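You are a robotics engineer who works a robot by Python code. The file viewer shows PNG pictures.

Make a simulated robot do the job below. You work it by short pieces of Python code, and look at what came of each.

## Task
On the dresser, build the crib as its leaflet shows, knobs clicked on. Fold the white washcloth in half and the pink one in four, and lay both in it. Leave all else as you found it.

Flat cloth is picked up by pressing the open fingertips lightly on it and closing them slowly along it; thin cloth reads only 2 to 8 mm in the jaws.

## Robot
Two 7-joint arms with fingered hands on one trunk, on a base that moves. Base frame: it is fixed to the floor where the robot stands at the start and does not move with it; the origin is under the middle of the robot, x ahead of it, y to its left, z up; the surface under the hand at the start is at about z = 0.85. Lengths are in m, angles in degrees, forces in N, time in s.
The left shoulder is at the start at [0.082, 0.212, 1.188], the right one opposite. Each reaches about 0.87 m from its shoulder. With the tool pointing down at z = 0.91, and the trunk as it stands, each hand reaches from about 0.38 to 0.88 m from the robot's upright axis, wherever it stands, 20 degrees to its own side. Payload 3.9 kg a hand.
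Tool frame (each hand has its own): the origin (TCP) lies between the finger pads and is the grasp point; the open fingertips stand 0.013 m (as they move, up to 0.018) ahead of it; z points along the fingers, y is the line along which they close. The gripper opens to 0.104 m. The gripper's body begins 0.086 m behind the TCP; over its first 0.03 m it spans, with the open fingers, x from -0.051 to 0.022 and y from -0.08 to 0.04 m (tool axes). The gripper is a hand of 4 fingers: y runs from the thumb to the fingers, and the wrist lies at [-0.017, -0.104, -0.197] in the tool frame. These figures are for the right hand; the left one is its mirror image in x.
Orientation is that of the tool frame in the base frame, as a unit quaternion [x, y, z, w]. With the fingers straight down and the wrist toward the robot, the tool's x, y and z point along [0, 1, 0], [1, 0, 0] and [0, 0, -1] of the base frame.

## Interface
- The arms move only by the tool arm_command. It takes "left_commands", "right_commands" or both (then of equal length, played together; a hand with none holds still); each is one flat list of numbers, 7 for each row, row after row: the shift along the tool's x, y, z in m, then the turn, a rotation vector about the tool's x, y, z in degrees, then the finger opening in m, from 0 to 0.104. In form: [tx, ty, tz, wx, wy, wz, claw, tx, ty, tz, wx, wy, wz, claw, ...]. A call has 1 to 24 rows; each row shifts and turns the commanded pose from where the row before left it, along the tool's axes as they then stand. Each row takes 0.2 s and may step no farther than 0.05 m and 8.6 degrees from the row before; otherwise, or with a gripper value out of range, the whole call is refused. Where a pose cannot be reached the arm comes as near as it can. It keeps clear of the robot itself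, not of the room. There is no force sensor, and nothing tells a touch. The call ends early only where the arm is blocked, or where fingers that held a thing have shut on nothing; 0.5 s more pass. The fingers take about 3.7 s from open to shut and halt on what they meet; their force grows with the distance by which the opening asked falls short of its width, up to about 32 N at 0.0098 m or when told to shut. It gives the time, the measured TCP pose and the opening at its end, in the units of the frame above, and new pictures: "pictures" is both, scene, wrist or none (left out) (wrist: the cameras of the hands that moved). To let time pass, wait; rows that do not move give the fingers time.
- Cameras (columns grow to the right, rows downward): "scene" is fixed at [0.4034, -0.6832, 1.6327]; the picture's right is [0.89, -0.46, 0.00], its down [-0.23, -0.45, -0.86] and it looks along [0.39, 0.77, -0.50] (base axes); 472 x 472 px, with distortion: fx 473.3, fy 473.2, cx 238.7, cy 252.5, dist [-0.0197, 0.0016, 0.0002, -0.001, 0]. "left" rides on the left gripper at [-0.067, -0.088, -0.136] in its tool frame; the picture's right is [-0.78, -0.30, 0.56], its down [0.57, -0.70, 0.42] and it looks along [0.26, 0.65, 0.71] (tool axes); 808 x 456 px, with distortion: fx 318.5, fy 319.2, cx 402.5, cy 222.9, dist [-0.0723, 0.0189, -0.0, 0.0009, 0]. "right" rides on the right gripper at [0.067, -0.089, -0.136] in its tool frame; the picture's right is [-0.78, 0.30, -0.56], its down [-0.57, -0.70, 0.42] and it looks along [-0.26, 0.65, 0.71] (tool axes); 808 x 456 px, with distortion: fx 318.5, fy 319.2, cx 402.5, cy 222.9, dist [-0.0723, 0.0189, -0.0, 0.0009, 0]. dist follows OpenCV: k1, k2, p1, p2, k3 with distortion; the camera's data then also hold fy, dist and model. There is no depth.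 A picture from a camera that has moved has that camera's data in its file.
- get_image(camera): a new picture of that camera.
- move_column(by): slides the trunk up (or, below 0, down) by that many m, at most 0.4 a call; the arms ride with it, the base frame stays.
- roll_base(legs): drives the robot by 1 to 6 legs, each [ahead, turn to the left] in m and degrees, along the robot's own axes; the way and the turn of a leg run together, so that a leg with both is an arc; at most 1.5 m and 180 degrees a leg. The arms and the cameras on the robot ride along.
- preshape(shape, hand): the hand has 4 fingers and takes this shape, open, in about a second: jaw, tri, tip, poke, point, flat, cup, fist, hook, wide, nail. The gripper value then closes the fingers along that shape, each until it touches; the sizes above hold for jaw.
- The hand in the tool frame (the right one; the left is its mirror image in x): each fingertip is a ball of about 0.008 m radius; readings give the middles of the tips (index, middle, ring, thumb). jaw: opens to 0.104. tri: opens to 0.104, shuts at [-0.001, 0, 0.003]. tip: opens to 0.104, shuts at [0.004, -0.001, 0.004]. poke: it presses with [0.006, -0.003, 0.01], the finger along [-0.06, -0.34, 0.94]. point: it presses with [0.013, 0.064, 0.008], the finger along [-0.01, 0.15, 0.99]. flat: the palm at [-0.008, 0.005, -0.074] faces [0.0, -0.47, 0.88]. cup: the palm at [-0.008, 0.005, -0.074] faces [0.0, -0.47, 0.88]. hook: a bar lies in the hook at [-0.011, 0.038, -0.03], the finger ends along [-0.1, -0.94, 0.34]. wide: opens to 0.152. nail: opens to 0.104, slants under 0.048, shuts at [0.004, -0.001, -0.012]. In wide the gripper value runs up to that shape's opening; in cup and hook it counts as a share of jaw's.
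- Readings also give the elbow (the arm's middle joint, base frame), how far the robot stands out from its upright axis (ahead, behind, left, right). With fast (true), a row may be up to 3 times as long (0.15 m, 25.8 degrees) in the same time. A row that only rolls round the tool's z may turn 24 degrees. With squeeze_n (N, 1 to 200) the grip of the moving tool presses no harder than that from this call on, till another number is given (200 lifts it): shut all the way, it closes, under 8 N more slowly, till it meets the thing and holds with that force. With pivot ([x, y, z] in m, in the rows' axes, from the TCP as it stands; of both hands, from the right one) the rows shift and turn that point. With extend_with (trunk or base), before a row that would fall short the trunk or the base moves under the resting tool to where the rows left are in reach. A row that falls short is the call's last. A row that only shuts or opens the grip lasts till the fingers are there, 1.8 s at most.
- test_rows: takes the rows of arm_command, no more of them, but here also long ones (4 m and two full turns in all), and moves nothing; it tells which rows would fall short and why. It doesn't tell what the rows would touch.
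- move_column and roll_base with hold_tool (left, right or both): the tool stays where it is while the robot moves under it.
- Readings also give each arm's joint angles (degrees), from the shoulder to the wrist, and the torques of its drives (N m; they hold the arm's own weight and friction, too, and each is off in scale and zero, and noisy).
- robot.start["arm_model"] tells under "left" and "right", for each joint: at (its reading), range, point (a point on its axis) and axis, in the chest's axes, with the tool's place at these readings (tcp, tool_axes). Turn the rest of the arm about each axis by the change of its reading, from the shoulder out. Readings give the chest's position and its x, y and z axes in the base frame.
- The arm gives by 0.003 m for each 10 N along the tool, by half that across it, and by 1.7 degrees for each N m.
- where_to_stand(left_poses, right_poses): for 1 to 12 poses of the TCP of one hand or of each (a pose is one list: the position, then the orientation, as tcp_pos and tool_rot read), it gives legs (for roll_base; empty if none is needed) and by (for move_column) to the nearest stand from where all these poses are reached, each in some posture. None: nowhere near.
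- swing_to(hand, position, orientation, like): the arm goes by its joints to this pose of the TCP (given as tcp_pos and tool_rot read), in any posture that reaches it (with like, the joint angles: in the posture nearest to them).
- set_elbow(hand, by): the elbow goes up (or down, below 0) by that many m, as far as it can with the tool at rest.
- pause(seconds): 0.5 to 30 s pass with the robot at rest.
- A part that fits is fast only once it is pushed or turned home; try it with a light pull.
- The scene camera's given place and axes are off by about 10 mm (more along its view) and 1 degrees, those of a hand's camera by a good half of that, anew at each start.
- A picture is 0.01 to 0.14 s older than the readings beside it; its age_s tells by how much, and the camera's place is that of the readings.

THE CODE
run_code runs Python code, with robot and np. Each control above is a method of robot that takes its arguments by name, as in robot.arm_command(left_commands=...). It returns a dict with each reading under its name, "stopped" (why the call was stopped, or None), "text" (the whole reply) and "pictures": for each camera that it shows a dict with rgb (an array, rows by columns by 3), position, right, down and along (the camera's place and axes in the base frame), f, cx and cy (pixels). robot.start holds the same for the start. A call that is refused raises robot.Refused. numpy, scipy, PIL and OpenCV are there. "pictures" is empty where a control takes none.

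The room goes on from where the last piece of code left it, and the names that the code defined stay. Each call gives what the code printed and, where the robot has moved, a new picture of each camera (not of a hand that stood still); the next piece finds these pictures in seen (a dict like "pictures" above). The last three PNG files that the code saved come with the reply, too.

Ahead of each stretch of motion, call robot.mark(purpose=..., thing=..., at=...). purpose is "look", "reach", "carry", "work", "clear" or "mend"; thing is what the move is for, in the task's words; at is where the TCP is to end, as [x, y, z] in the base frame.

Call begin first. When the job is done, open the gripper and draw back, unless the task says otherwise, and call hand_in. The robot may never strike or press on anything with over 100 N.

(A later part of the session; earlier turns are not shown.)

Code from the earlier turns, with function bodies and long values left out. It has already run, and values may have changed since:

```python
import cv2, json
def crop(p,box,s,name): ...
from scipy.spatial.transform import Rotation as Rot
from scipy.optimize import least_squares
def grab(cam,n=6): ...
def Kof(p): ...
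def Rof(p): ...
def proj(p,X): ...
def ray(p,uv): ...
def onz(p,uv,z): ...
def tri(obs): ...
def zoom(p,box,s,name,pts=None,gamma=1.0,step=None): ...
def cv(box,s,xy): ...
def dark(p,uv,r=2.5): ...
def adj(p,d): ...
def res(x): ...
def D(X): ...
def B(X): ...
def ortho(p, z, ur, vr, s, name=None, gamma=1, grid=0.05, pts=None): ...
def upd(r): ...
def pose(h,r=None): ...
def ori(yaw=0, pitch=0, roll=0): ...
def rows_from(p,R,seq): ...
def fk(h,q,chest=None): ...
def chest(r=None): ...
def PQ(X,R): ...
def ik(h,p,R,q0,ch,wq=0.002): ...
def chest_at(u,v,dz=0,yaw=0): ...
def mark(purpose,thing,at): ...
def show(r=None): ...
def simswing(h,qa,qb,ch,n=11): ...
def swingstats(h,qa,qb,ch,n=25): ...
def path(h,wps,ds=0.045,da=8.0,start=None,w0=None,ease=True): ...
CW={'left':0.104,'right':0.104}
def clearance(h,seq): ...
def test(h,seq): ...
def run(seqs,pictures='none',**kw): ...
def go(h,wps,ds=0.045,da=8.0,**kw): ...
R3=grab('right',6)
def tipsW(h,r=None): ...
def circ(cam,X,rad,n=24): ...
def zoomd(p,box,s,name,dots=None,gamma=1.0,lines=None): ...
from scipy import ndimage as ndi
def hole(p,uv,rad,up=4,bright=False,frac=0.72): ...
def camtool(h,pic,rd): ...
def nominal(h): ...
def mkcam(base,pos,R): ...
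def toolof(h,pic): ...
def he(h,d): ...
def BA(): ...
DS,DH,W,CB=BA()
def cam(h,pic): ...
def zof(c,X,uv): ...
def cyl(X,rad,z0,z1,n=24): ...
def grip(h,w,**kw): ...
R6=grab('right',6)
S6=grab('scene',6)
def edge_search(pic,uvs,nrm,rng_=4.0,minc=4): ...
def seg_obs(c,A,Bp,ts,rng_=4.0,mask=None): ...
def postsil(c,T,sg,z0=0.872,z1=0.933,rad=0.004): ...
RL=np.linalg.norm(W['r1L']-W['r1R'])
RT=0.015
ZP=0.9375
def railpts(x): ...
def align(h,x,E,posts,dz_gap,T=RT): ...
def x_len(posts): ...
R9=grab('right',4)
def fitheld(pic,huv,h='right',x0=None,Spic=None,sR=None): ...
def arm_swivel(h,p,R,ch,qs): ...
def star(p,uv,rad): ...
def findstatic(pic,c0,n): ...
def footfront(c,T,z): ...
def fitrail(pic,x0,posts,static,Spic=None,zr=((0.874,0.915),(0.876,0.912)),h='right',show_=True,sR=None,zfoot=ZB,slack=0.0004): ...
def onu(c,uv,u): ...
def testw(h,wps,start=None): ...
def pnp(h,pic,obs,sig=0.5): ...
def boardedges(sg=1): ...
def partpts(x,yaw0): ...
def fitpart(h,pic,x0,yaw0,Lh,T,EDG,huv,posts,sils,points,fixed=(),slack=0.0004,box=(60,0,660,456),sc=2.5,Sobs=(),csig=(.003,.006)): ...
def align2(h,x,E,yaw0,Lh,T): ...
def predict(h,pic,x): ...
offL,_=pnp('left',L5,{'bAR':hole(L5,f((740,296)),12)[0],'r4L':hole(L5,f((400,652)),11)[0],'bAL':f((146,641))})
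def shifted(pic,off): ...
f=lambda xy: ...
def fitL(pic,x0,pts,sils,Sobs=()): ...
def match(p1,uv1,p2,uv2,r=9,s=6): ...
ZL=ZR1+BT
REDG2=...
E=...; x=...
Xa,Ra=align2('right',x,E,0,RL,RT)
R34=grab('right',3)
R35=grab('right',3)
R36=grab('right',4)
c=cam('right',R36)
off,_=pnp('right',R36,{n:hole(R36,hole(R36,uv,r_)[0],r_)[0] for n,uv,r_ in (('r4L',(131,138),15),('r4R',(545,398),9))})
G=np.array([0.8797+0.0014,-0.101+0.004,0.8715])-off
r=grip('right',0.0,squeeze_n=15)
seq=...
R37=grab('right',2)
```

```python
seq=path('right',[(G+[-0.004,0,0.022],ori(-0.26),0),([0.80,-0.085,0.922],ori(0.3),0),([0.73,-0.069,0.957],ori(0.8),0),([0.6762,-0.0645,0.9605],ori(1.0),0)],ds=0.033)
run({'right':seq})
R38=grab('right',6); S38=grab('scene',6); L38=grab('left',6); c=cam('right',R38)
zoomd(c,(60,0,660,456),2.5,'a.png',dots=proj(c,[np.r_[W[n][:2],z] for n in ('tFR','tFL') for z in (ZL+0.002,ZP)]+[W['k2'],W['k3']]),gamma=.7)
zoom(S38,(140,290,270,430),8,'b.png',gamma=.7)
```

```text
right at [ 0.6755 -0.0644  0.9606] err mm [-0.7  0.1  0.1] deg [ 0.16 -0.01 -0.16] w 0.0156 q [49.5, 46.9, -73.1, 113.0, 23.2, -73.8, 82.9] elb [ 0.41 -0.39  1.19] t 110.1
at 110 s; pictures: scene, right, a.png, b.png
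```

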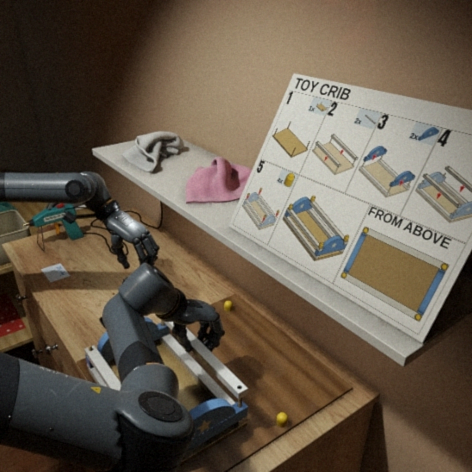

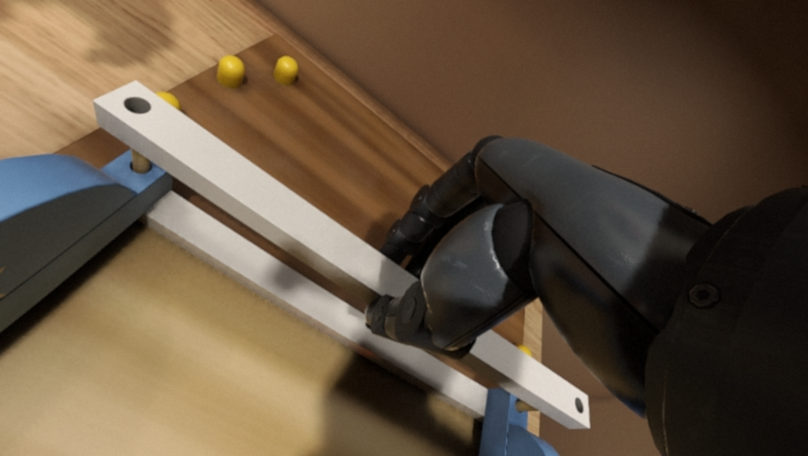

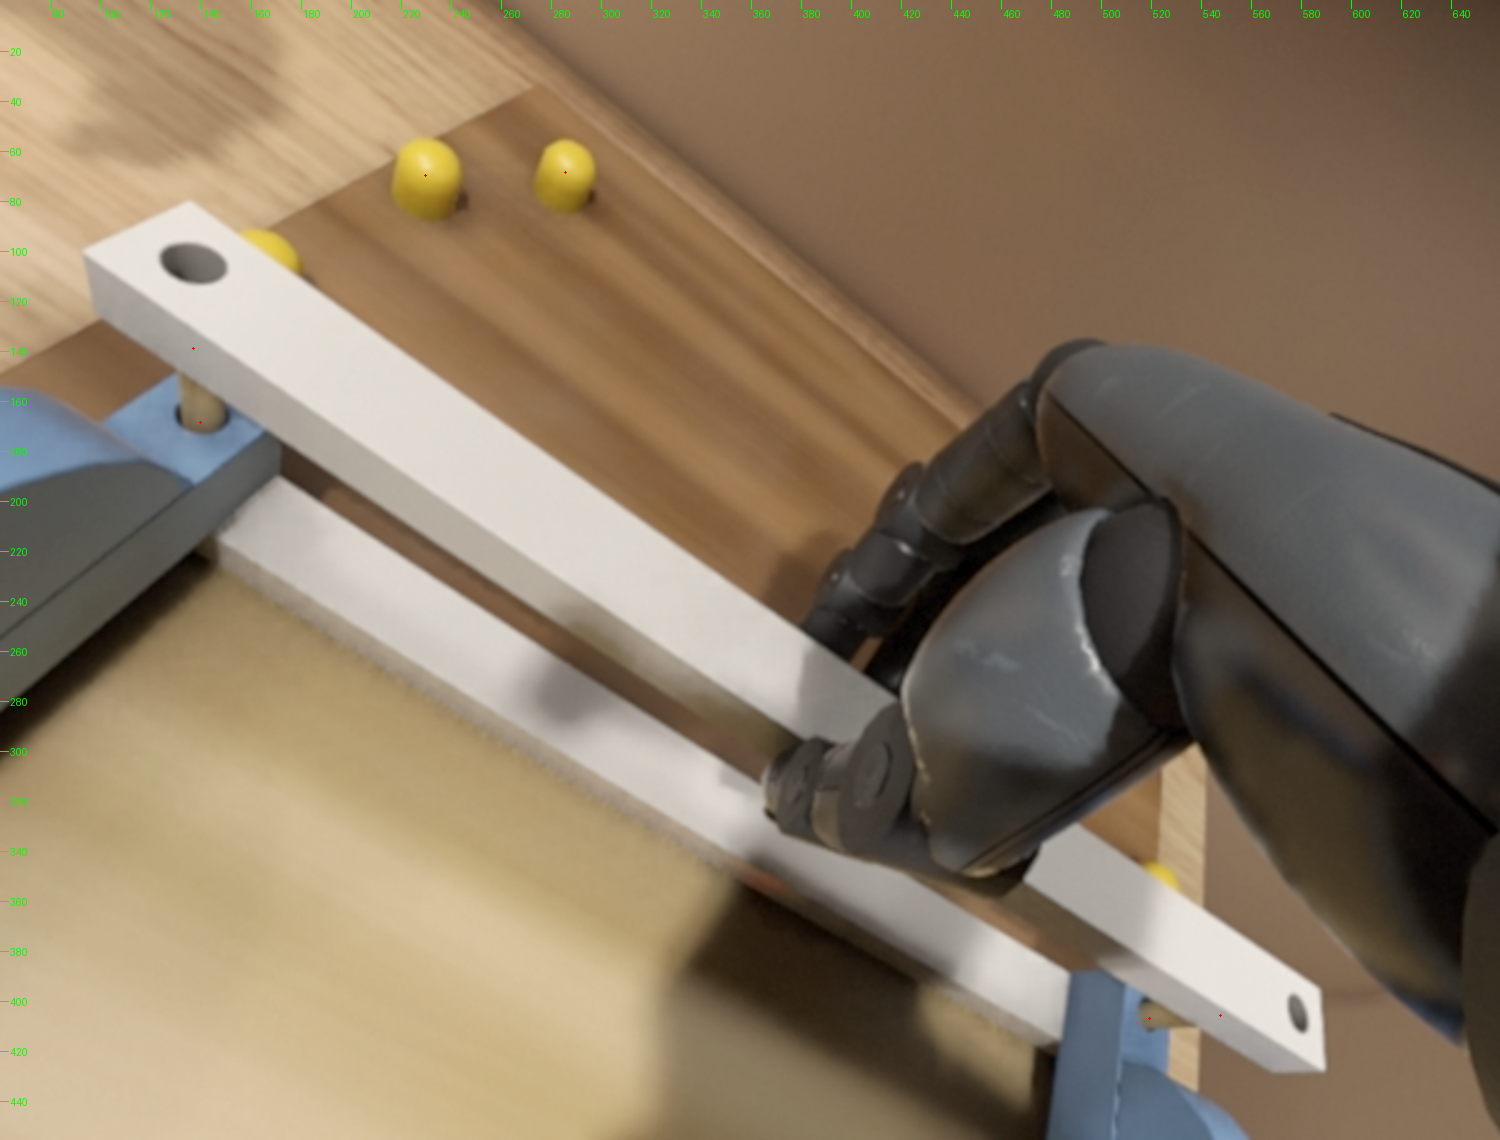

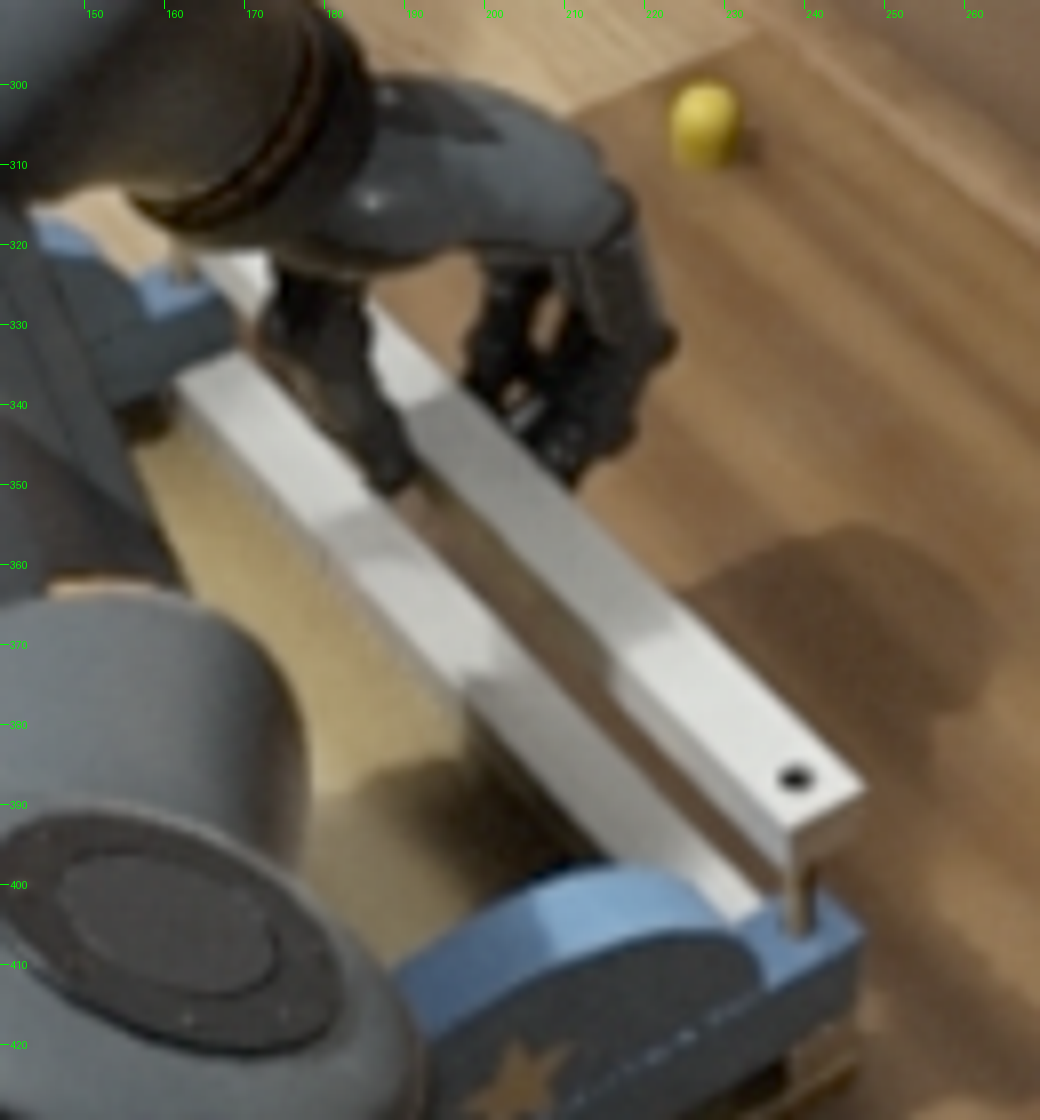

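```python
x6,_=fitrail(R6,np.r_[0.6732,-0.0702,0.9595,0,0,np.radians(-0.26)],['tFL','tFR'],['r2L','r3L','r4L','bAL','bAR','bBL'],S6,show_=False,zfoot=None)
c6=adj(cam('right',R6),x6[6:12]); c=cam('right',R38); LM=[]
for X,r_ in ((W['k2'],16),(W['k3'],10)):
    u2,q=match(R6,proj(c6,X)[0],R38,proj(c,X)[0],r=r_); print((u2-proj(c,X)[0]).round(1),round(q,2))
    if q>0.8: LM.append((X,u2,0.5))
ZL=0.9115
huv=[hole(R38,(137,104),16)[0],hole(R38,(579,404),10)[0]]; f=lambda xy:cv((60,0),2.5,xy)
cs=cam('scene',S38); sR=dark(S38,cv((140,290),8,(795,779)),3)
x,E=fitpart('right',R38,np.r_[0.6732,-0.0702,0.9608,0,0,np.radians(-0.6)],0,RL,RT,REDG2,huv,['tFL','tFR'],{'tFL':(0.914,0.925),'tFR':(0.914,0.922)},LM+[(np.r_[W['tFL'][:2],ZL],f((202,417)),2.0),(np.r_[W['tFR'][:2],ZL],f((1147,1015)),1.5)],Sobs=[(cs,[0,-RL/2,0],sR,0.25)])
```

```text
cost 19.1 n 128 camcorr [-0.7  1.  -0.5] [-0.08 -0.27 -0.16] rail rot [-1.24  0.83 -1.3 ] postshift [ 1.2 -0.4  0.1  0.1]
{'r2L': array([1.5, 0.4]), 'r3L': array([0.3, 0.2]), 'r4L': array([0.2, 0.1]), 'bAL': array([ 0. , -0.5]), 'bAR': array([-0.5, -0.4]), 'bBL': array([-0.3, -0.2])} feet []
hole-post mm tFL [1.7  0.69 3.28]
hole-post mm tFR [-2.89  0.21 10.03]
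scene res [0.1  0.04]
[-1.  -1.2] 0.99
[-0.5 -1.2] 0.98
cost 11.1 n 113 camcorr [-0.7  0.5 -0.2] [-0.27 -0.09 -0.07] part rot [-0.65  0.81 -0.73] postshift [ 0.8 -0.3 -0.1 -0.1] sd [0.5 0.5 0.7]
pts [[0.6, -0.0], [0.1, 0.2], [-0.9, 0.4], [-0.3, -0.0]]
hole-post mm tFL [-0.09  0.12  7.42]
hole-post mm tFR [-1.74 -0.21 10.93]
at 110 s; pictures: a.png, b.png
```

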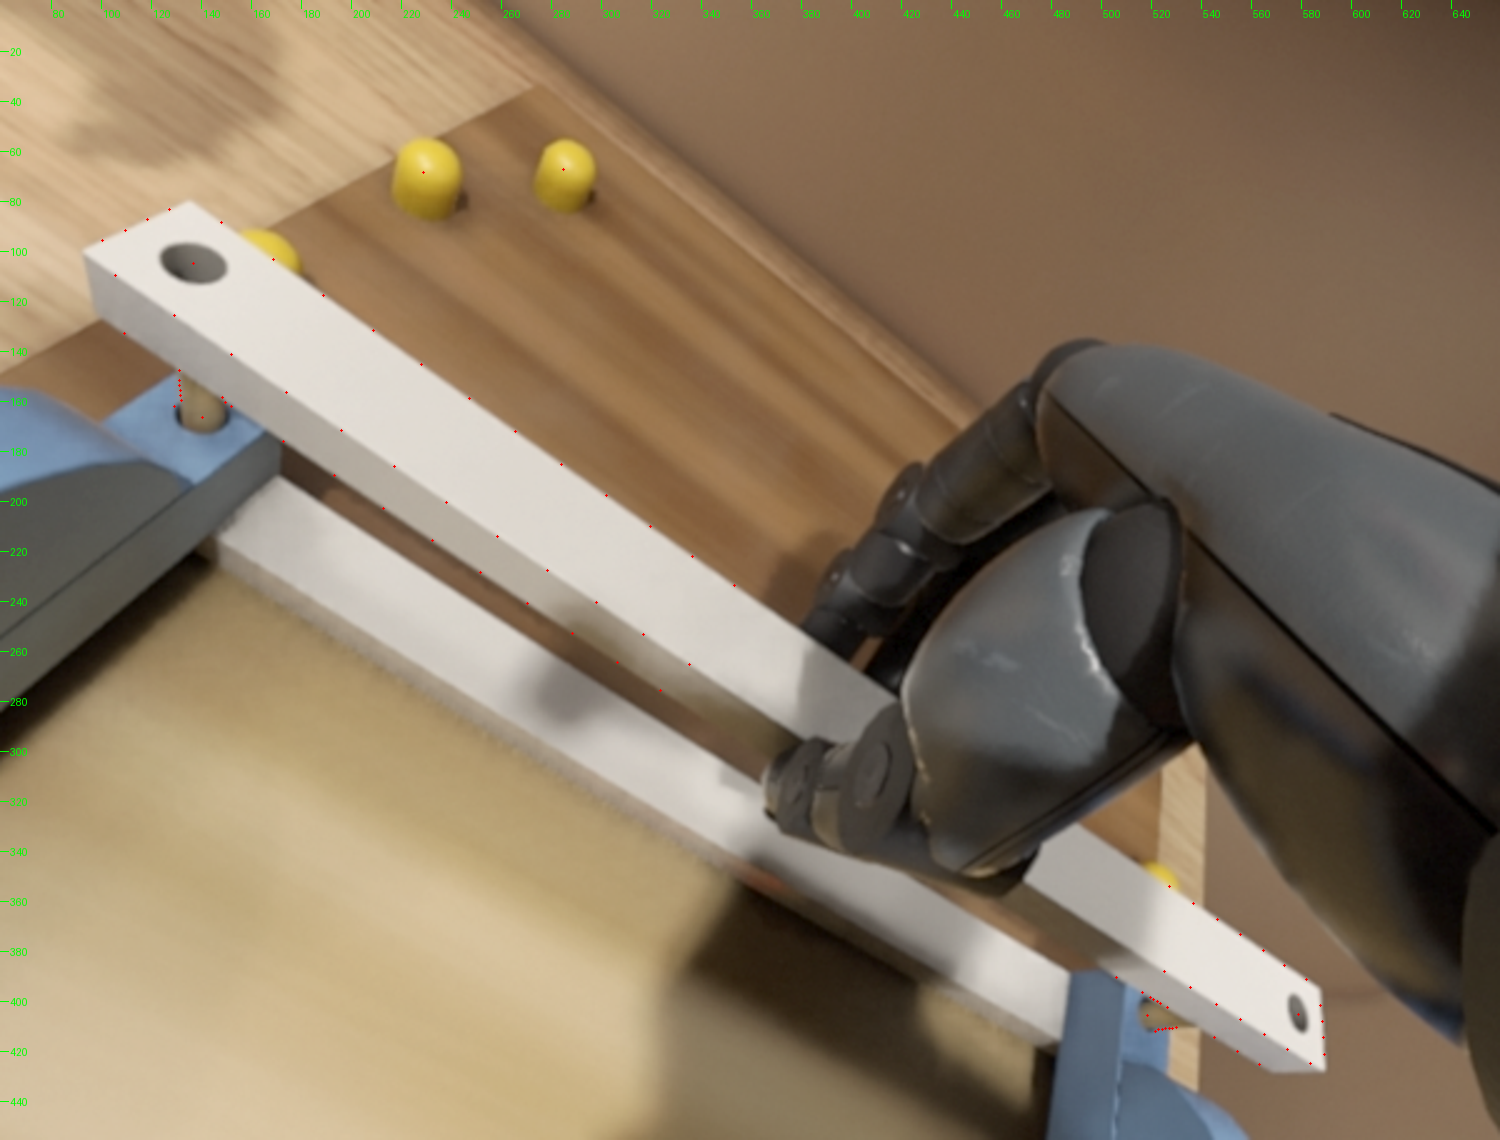

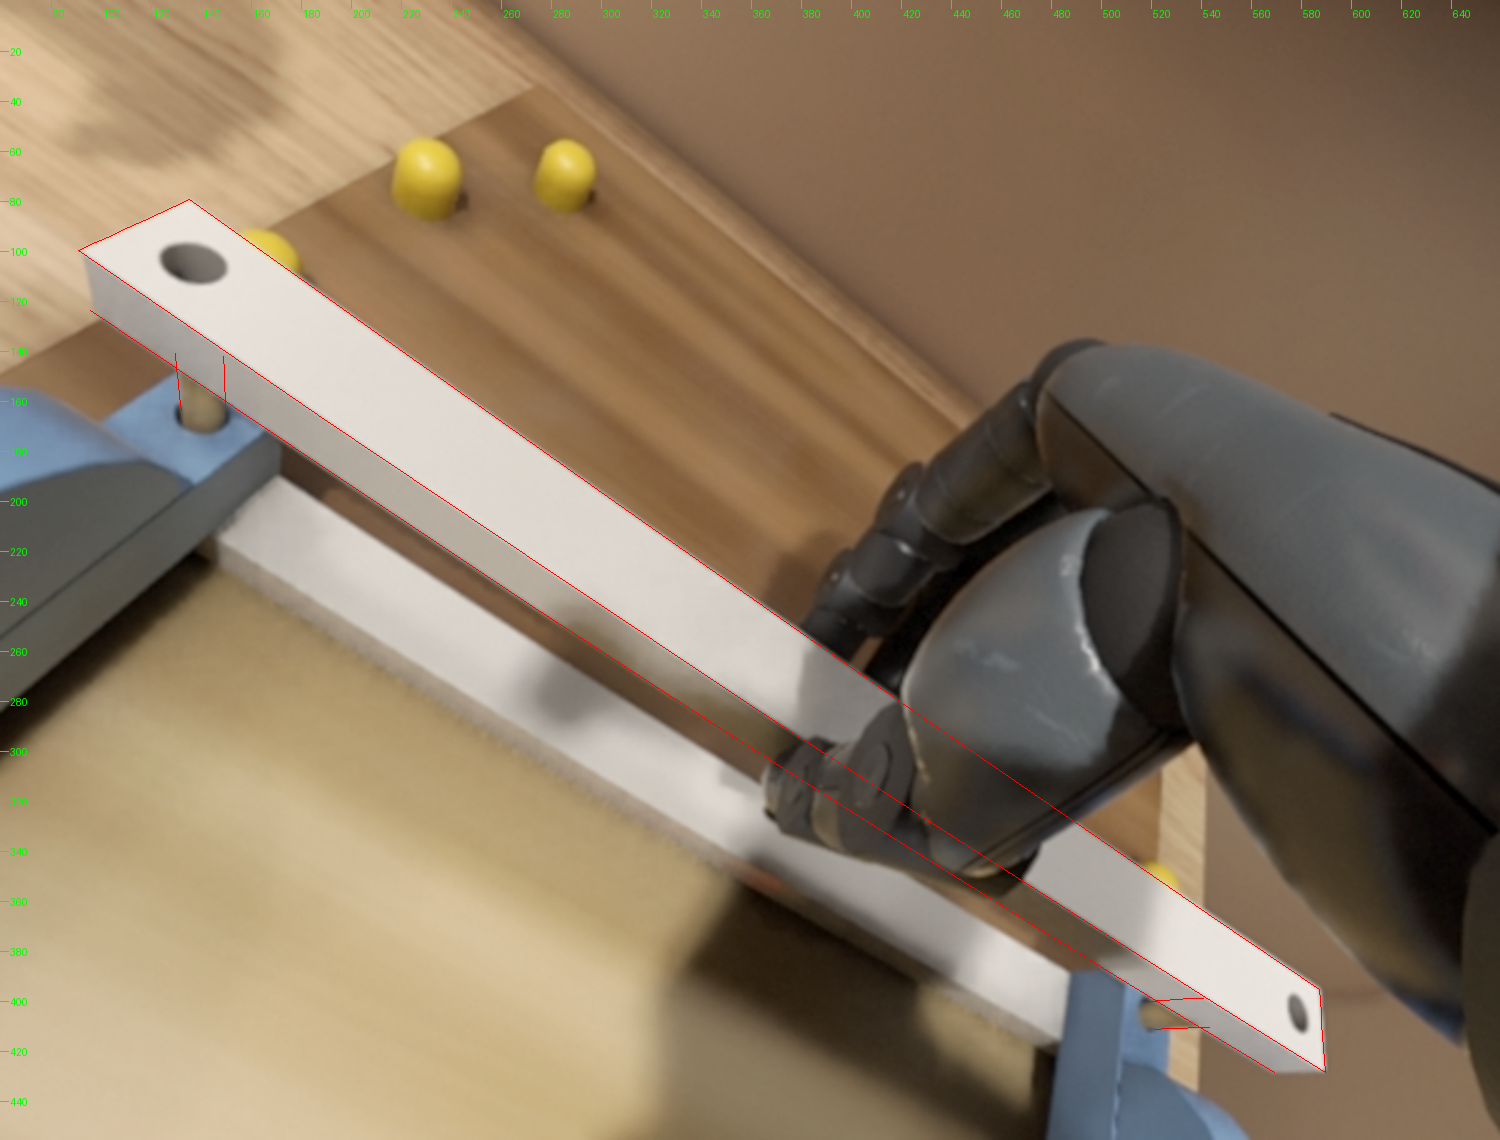

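```python
Xa,Ra=align2('right',x,E,0,RL,RT); print(Xa)
go('right',[(Xa+[0,0,0.004],Ra,0),(Xa+[0,0,-0.012],Ra,0)],ds=0.004)
R39=grab('right',3); zoom(R39,(60,50,640,456),1.8,'a.png')
```

```text
[ 0.67688618 -0.06458941  0.95144297]
right at [ 0.6758 -0.065   0.9394] err mm [-1.1 -0.4 -0. ] deg [-0.14  0.04  0.02] w 0.015 q [47.4, 46.1, -74.4, 110.8, 19.5, -70.9, 83.6] elb [ 0.41 -0.39  1.18] t 111.8
at 112 s; pictures: scene, right, a.png
```

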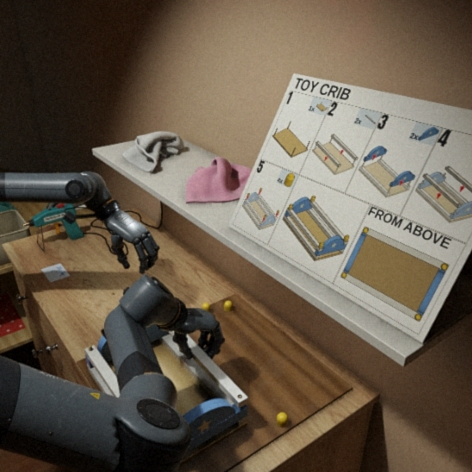

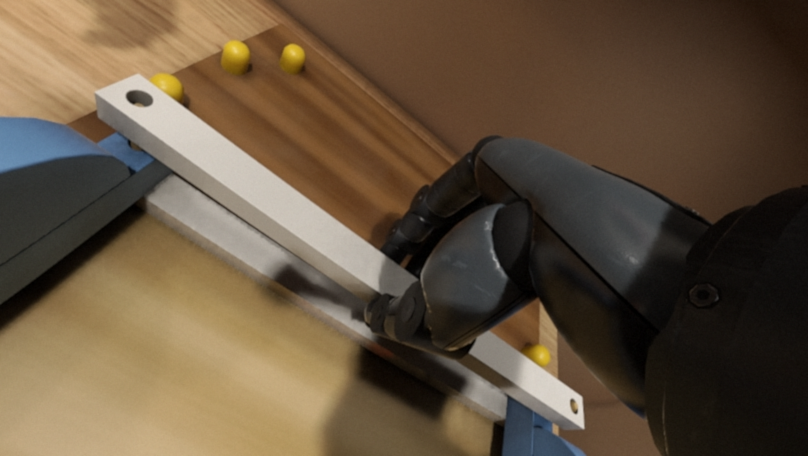

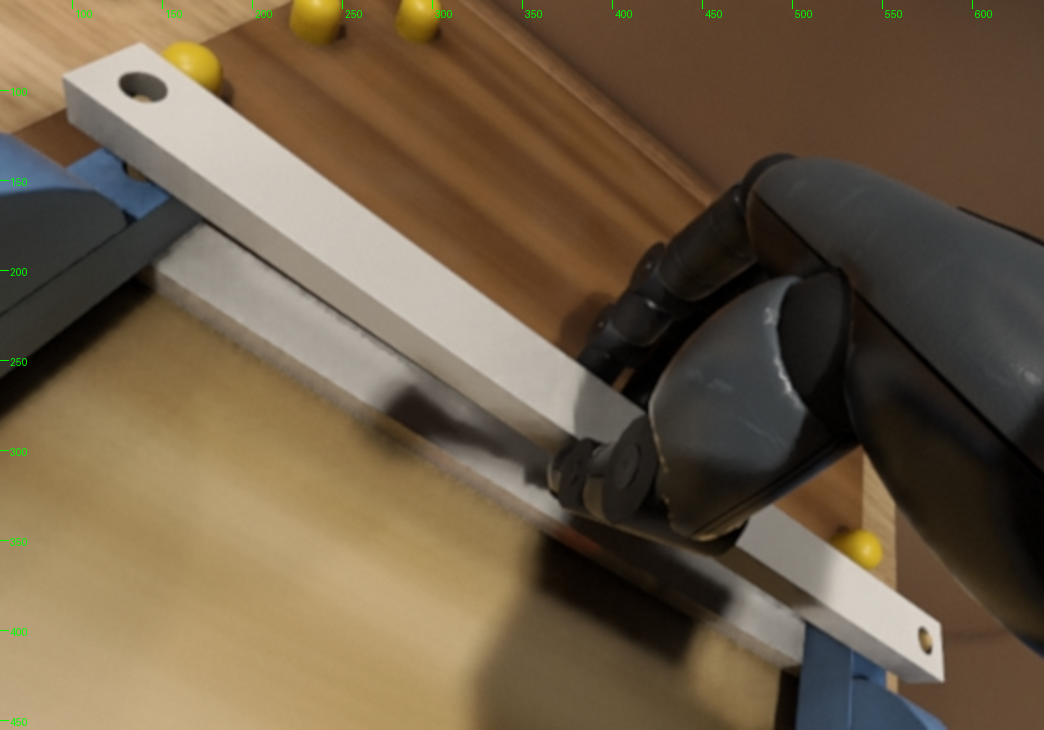

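```python
go('right',[(Xa+[-0.0008,0,-0.0255],Ra,0)],ds=0.007)
mark('clear','fourth crib rail',Xa+[0,0,0.01])
grip('right',0.033)
R40=grab('right',4); S40=grab('scene',6); L40=grab('left',6)
zoom(R40,(60,30,640,456),2,'a.png'); zoom(L40,(380,0,808,300),3,'b.png',gamma=.7)
```

```text
right at [ 0.6752 -0.0637  0.9277] err mm [-0.9  0.9  1.8] deg [-0.15 -0.12  0.01] w 0.0147 q [46.5, 45.2, -75.0, 109.3, 18.0, -69.8, 84.0] elb [ 0.41 -0.39  1.17] t 112.5
right at [ 0.6748 -0.0649  0.9265] err mm [-1.3 -0.3  0.6] deg [-0.14  0.04  0.02] w 0.033 q [46.5, 45.3, -75.0, 109.3, 18.0, -69.8, 84.1] elb [ 0.4  -0.39  1.17] t 113.9
at 114 s; pictures: scene, right, a.png, b.png
```

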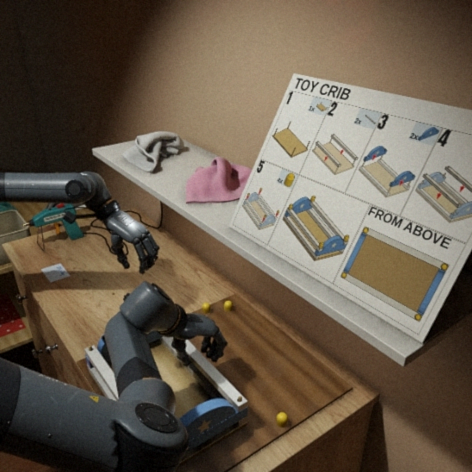

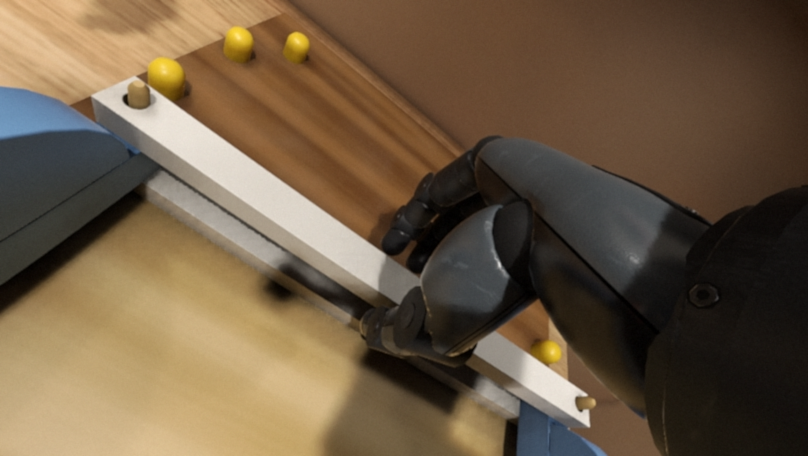

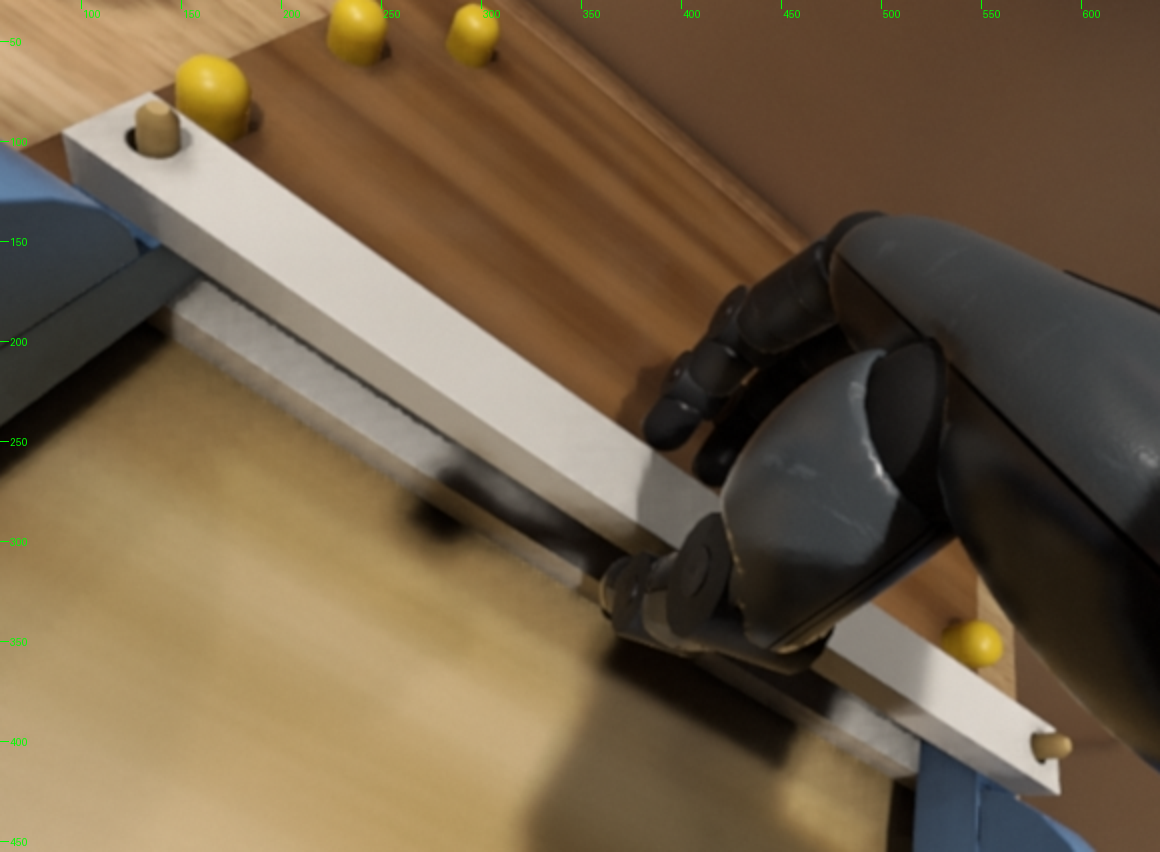

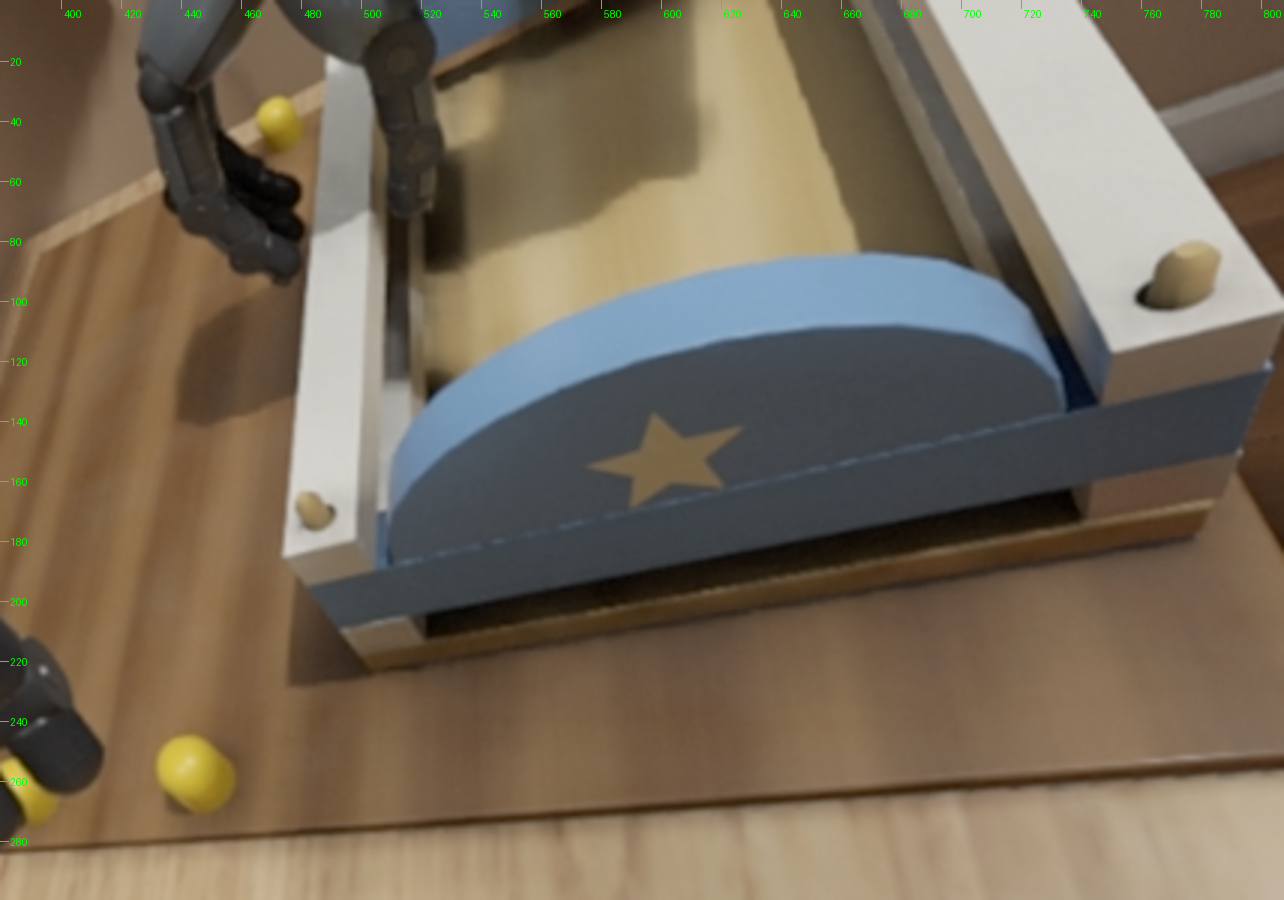

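```python
mark('reach','crib knobs',[0.7436,-0.2707,0.875])
go('right',[([0.675,-0.067,0.955],ori(2),0.04),([0.665,-0.13,0.995],ori(25),0.08),([0.66,-0.22,1.0],ori(55),0.10)],ds=0.035)
for h in ('right','left'):
    r=upd(robot.preshape(shape='tri',hand=h)); CW[h]=r[h+'_gripper_width']; print(r[h+'_fingertips'],r[h+'_gripper_width'])
show()
R41=grab('right',4); L41=grab('left',4); S41=grab('scene',6)
ZT=0.9267
for n in ('FL','FR','NL','NR'): W['p'+n]=np.r_[W['t'+n][:2],ZP]
zoomd(R41,(0,0,808,456),1.8,'a.png',dots=proj(cam('right',R41),[W[n] for n in ('pFL','pFR','pNL','pNR','k1','k2','k3','k4')]),gamma=.7)
zoomd(L41,(300,0,808,456),2.5,'b.png',dots=proj(cam('left',shifted(L41,offL)),[W[n] for n in ('pFL','pFR','pNL','pNR','k1','k2','k3','k4')]),gamma=.7)
```

```text
right at [ 0.6597 -0.2208  0.9997] err mm [-0.3 -0.8 -0.3] deg [-0.21  0.09  0.06] w 0.0915 q [57.1, 82.9, -73.0, 117.5, 90.8, -34.8, -11.5] elb [ 0.33 -0.49  1.32] t 116.0
[[0.0119, 0.0568, 0.0026], [-0.0112, 0.0588, 0.0045], [-0.0295, -0.0067, -0.0495], [0.0003, -0.0597, 0.0009]] 0.1029
[[-0.0118, 0.0581, 0.0029], [0.011, 0.0592, 0.0041], [0.0303, -0.006, -0.0505], [-0.0006, -0.0596, 0.0024]] 0.1014
left [0.6806 0.2195 1.0093] ypr [-59.95  -5.01   0.  ] w 0.1014 q [28.7, 71.1, -34.2, 109.3, 93.4, -51.3, -29.7] elb [0.31  0.47  1.228]
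right [ 0.6592 -0.2199  1.0007] ypr [ 5.517e+01  2.200e-01 -5.000e-02] w 0.1029 q [57.0, 82.9, -72.9, 117.6, 90.8, -34.8, -11.4] elb [ 0.334 -0.493  1.318]
t 117.8 base [ 0.122 -0.014] 0.28 chest [ 0.12  -0.011  1.302] stopped None
at 118 s; pictures: scene, right, left, a.png, b.png
```

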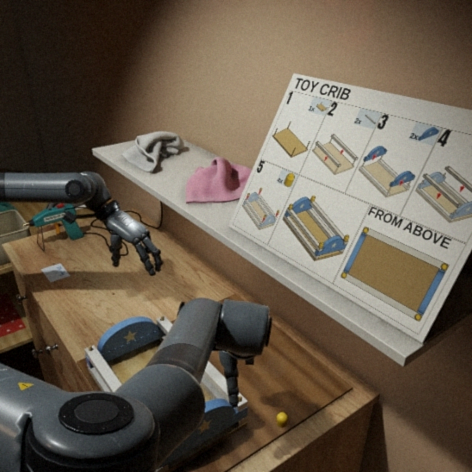

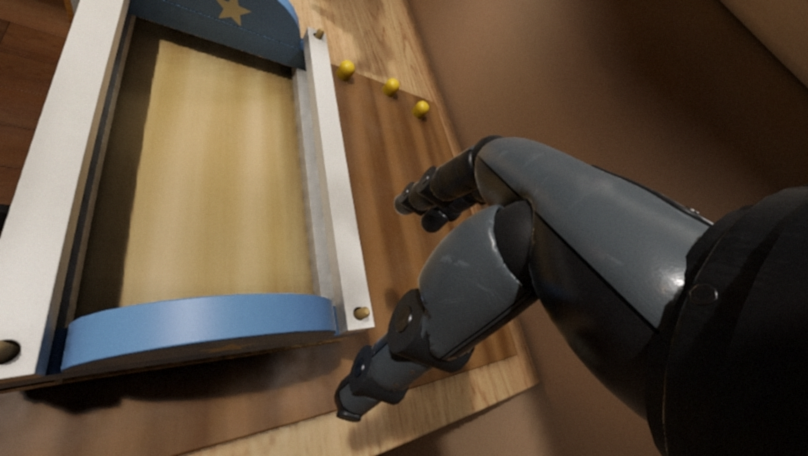

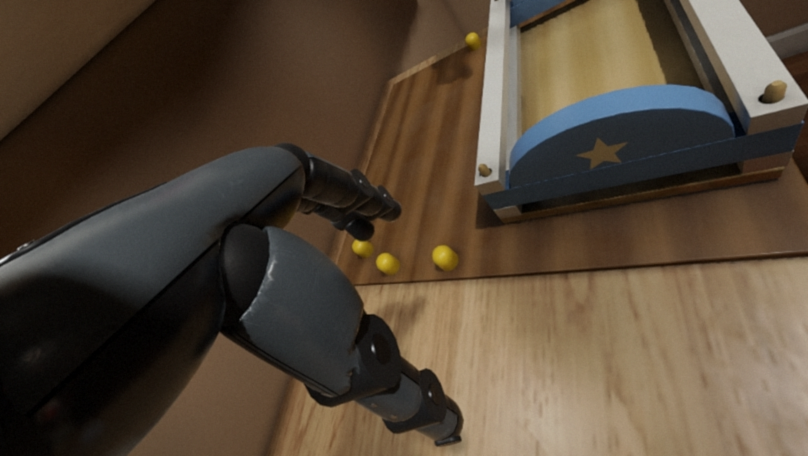

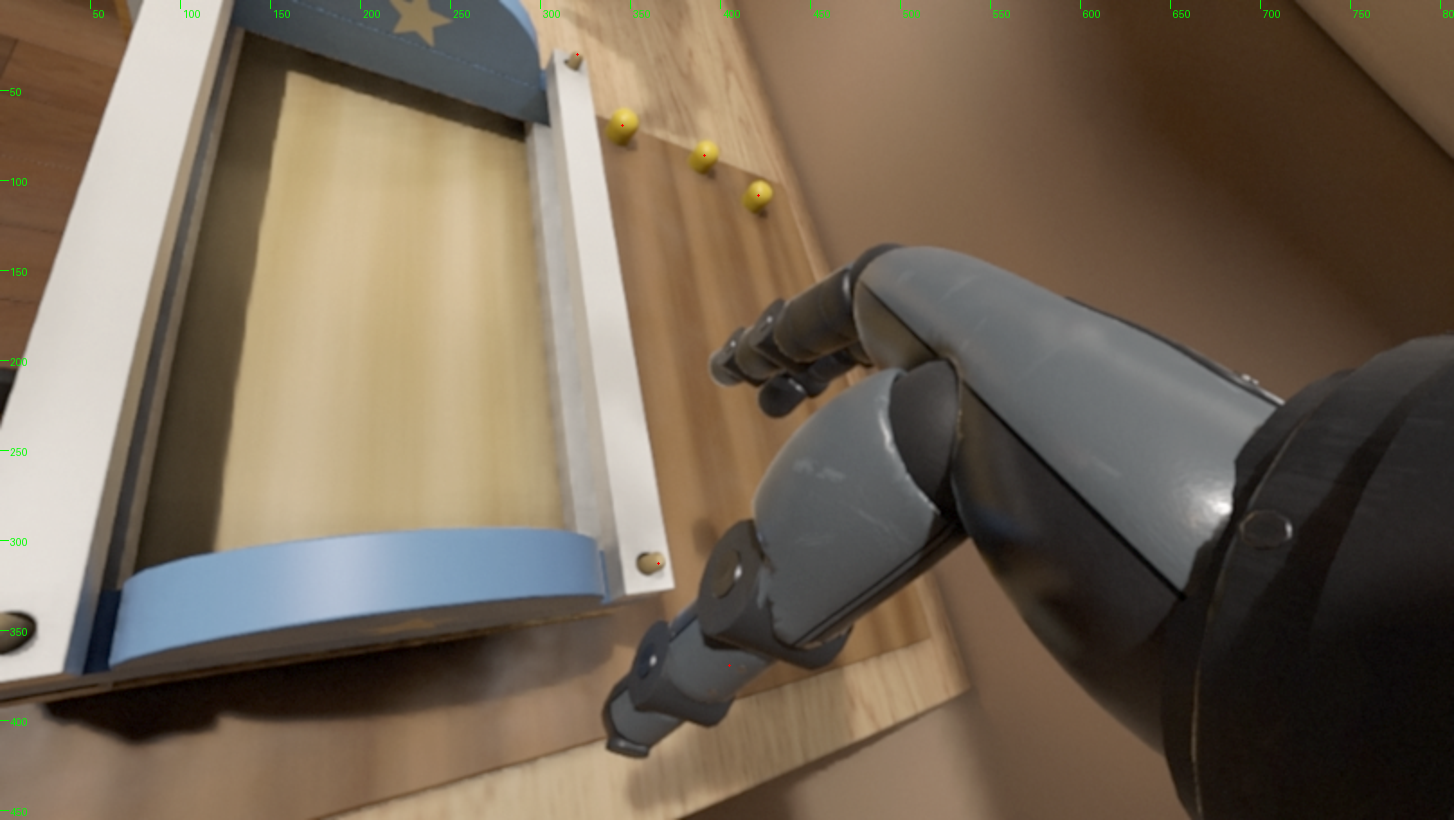

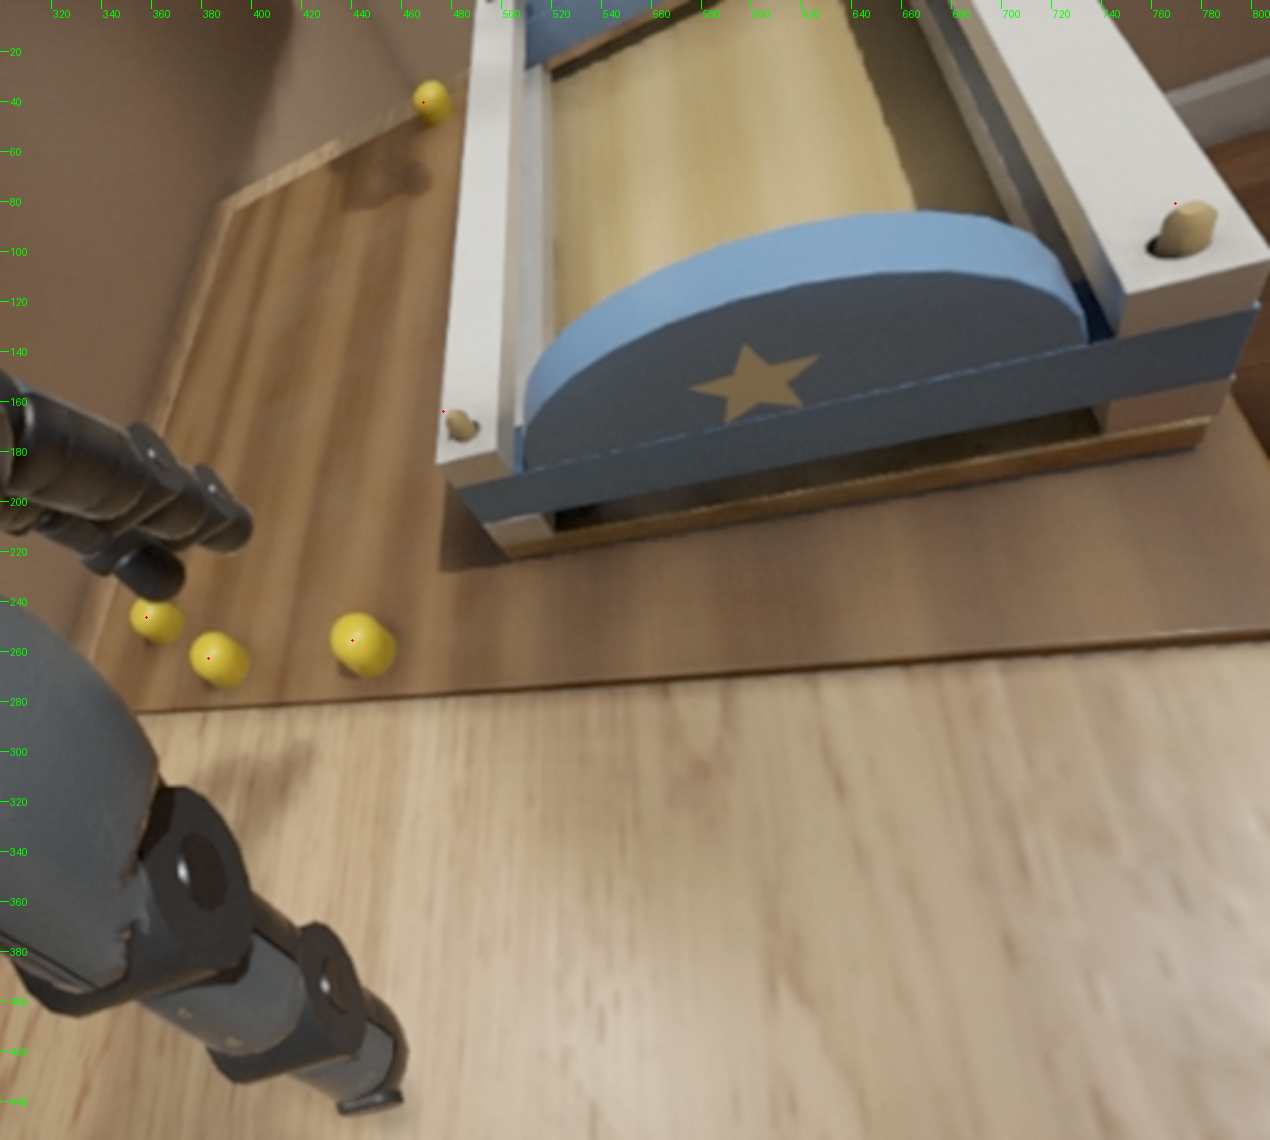

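```python
from scipy.spatial import ConvexHull
ZM=0.8567
KP=[0.0108,0.017,0.025,0.005]
def knobpts(Xb,axis=None,kp=None):
    R_,h1,h2,r2=kp if kp is not None else KP; prof=[(R_,0),(R_,h1)]+[(r2+(R_-r2)*np.cos(t),h1+(h2-h1)*np.sin(t)) for t in np.linspace(0.4,np.pi/2,4)]
    t=np.linspace(0,2*np.pi,40,endpoint=False); P=np.array([[r*np.cos(a),r*np.sin(a),z] for r,z in prof for a in t])
    if axis is not None: P=Rot.from_rotvec([axis[0],axis[1],0]).apply(P)
    return P+Xb
def hulld(c,Xb,uv,axis=None,kp=None):
    H=ConvexHull(proj(c,knobpts(Xb,axis,kp))); return (uv@H.equations[:,:2].T+H.equations[:,2]).max(1)
def hullline(c,Xb,axis=None):
    P=proj(c,knobpts(Xb,axis)); v=ConvexHull(P).vertices; return P[np.r_[v,v[0]]]
def yellow(pic,uv,rad,up=3):
    R=int(rad); u0,v0=np.round(uv).astype(int); pa=cv2.getRectSubPix(pic['rgb'].astype(np.float32),(2*R+1,2*R+1),(float(u0),float(v0)))
    pa=cv2.resize(pa,None,fx=up,fy=up,interpolation=cv2.INTER_CUBIC); s=(pa[...,1]-pa[...,2])/(pa[...,0]+12)
    m=s>0.46; lab,n=ndi.label(m); sz=ndi.sum(m,lab,range(1,n+1)); cen=np.array(ndi.center_of_mass(m,lab,range(1,n+1)))
    k=1+np.argmax(sz/(1+(np.hypot(*(cen-R*up).T)/(R*up*0.4))**4)); mm=ndi.binary_fill_holes(lab==k).astype(np.uint8)
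    cn=max(cv2.findContours(mm,cv2.RETR_EXTERNAL,cv2.CHAIN_APPROX_NONE)[0],key=len)[:,0].astype(float)
    return ((cn+.5)/up-.5-R+[u0,v0])[::4]
def KB(n): return np.r_[W[n][:2],ZM]
kobs=[]
for pic,c in ((R3,CB['R3']),(R9,cam('right',R9))):
    for n in ('k1','k2','k3'):
        d=np.linalg.norm(W[n]-c['position']); kobs.append((c,n,yellow(pic,proj(c,W[n])[0],0.026/d*c['f']*1.25)))
def res(x): return np.concatenate([hulld(c,KB(n)+np.r_[x[4+2*i:6+2*i],0],uv,kp=x[:4]) for i,(c,n,uv) in enumerate(kobs)])
s=least_squares(res,np.r_[KP,np.zeros(12)],x_scale=.001,loss='soft_l1',f_scale=.5); print(s.x[:4].round(4),(s.x[4:]*1000).round(1),s.fun.std())
KP=list(s.x[:4])
zoomd(R9,(20,60,320,240),4.5,'a.png',dots=np.concatenate([k[2] for k in kobs[3:]]))
def pnpk(h,pic,pts,knobs,prior=np.zeros(3),sp=.003):
    c0=cam(h,shifted(pic,prior)); ko=[(n,yellow(pic,proj(c0,W[n])[0],0.026/np.linalg.norm(W[n]-c0['position'])*c0['f']*1.25+5)) for n in knobs]
    def res(d):
        c=adj(c0,d); return np.concatenate([(proj(c,W[n] if isinstance(n,str) else n)[0]-uv)/sg for n,uv,sg in pts]+[hulld(c,KB(n),uv)/(0.6*np.sqrt(len(uv)/5)) for n,uv in ko]+[d[:3]/sp,d[3:]/.005])
    s=least_squares(res,np.zeros(6),x_scale=.001); d=s.x; p,R=pose(h)
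    off=D(d[:3]+np.cross(d[3:],p-c0['position']))+prior
    print(h,'true-told mm',(off*1000).round(1),'deg',D(np.degrees(d[3:])).round(2),'cost',round(s.cost,1),'pts',(s.fun[:2*len(pts)].reshape(-1,2)*np.array([q[2] for q in pts]).reshape(-1,1)).round(1).tolist()); return off,adj(c0,d)
f=lambda xy:cv((300,0),2.5,xy)
offL2,cL=pnpk('left',L41,[('pFL',f((455,413)),0.8),('pNL',f((1198,206)),1.0)],['k1','k2','k4'],offL*0.7)
f=lambda xy:cv((0,0),1.8,xy)
offR2,cR=pnpk('right',R41,[('pFL',f((577,54)),0.8),('pFR',f((658,562)),1.0)],['k1','k2','k3'])
```

```text
[0.01   0.0166 0.0213 0.006 ] [-0.2 -0.2 -0.1 -0.5 -0.6 -0.1  0.4 -0.3 -0.3 -1.  -0.9 -0.6] 1.165403515925633
left true-told mm [-0.3  3.1 -3.7] deg [-0.14  0.01  0.35] cost 6.7 pts [[-0.2, -0.3], [-0.1, 0.1]]
right true-told mm [-0.2 -0.7  0.7] deg [-0.11  0.06  0.04] cost 10.6 pts [[0.3, -0.1], [0.1, -0.3]]
at 118 s; pictures: a.png
```

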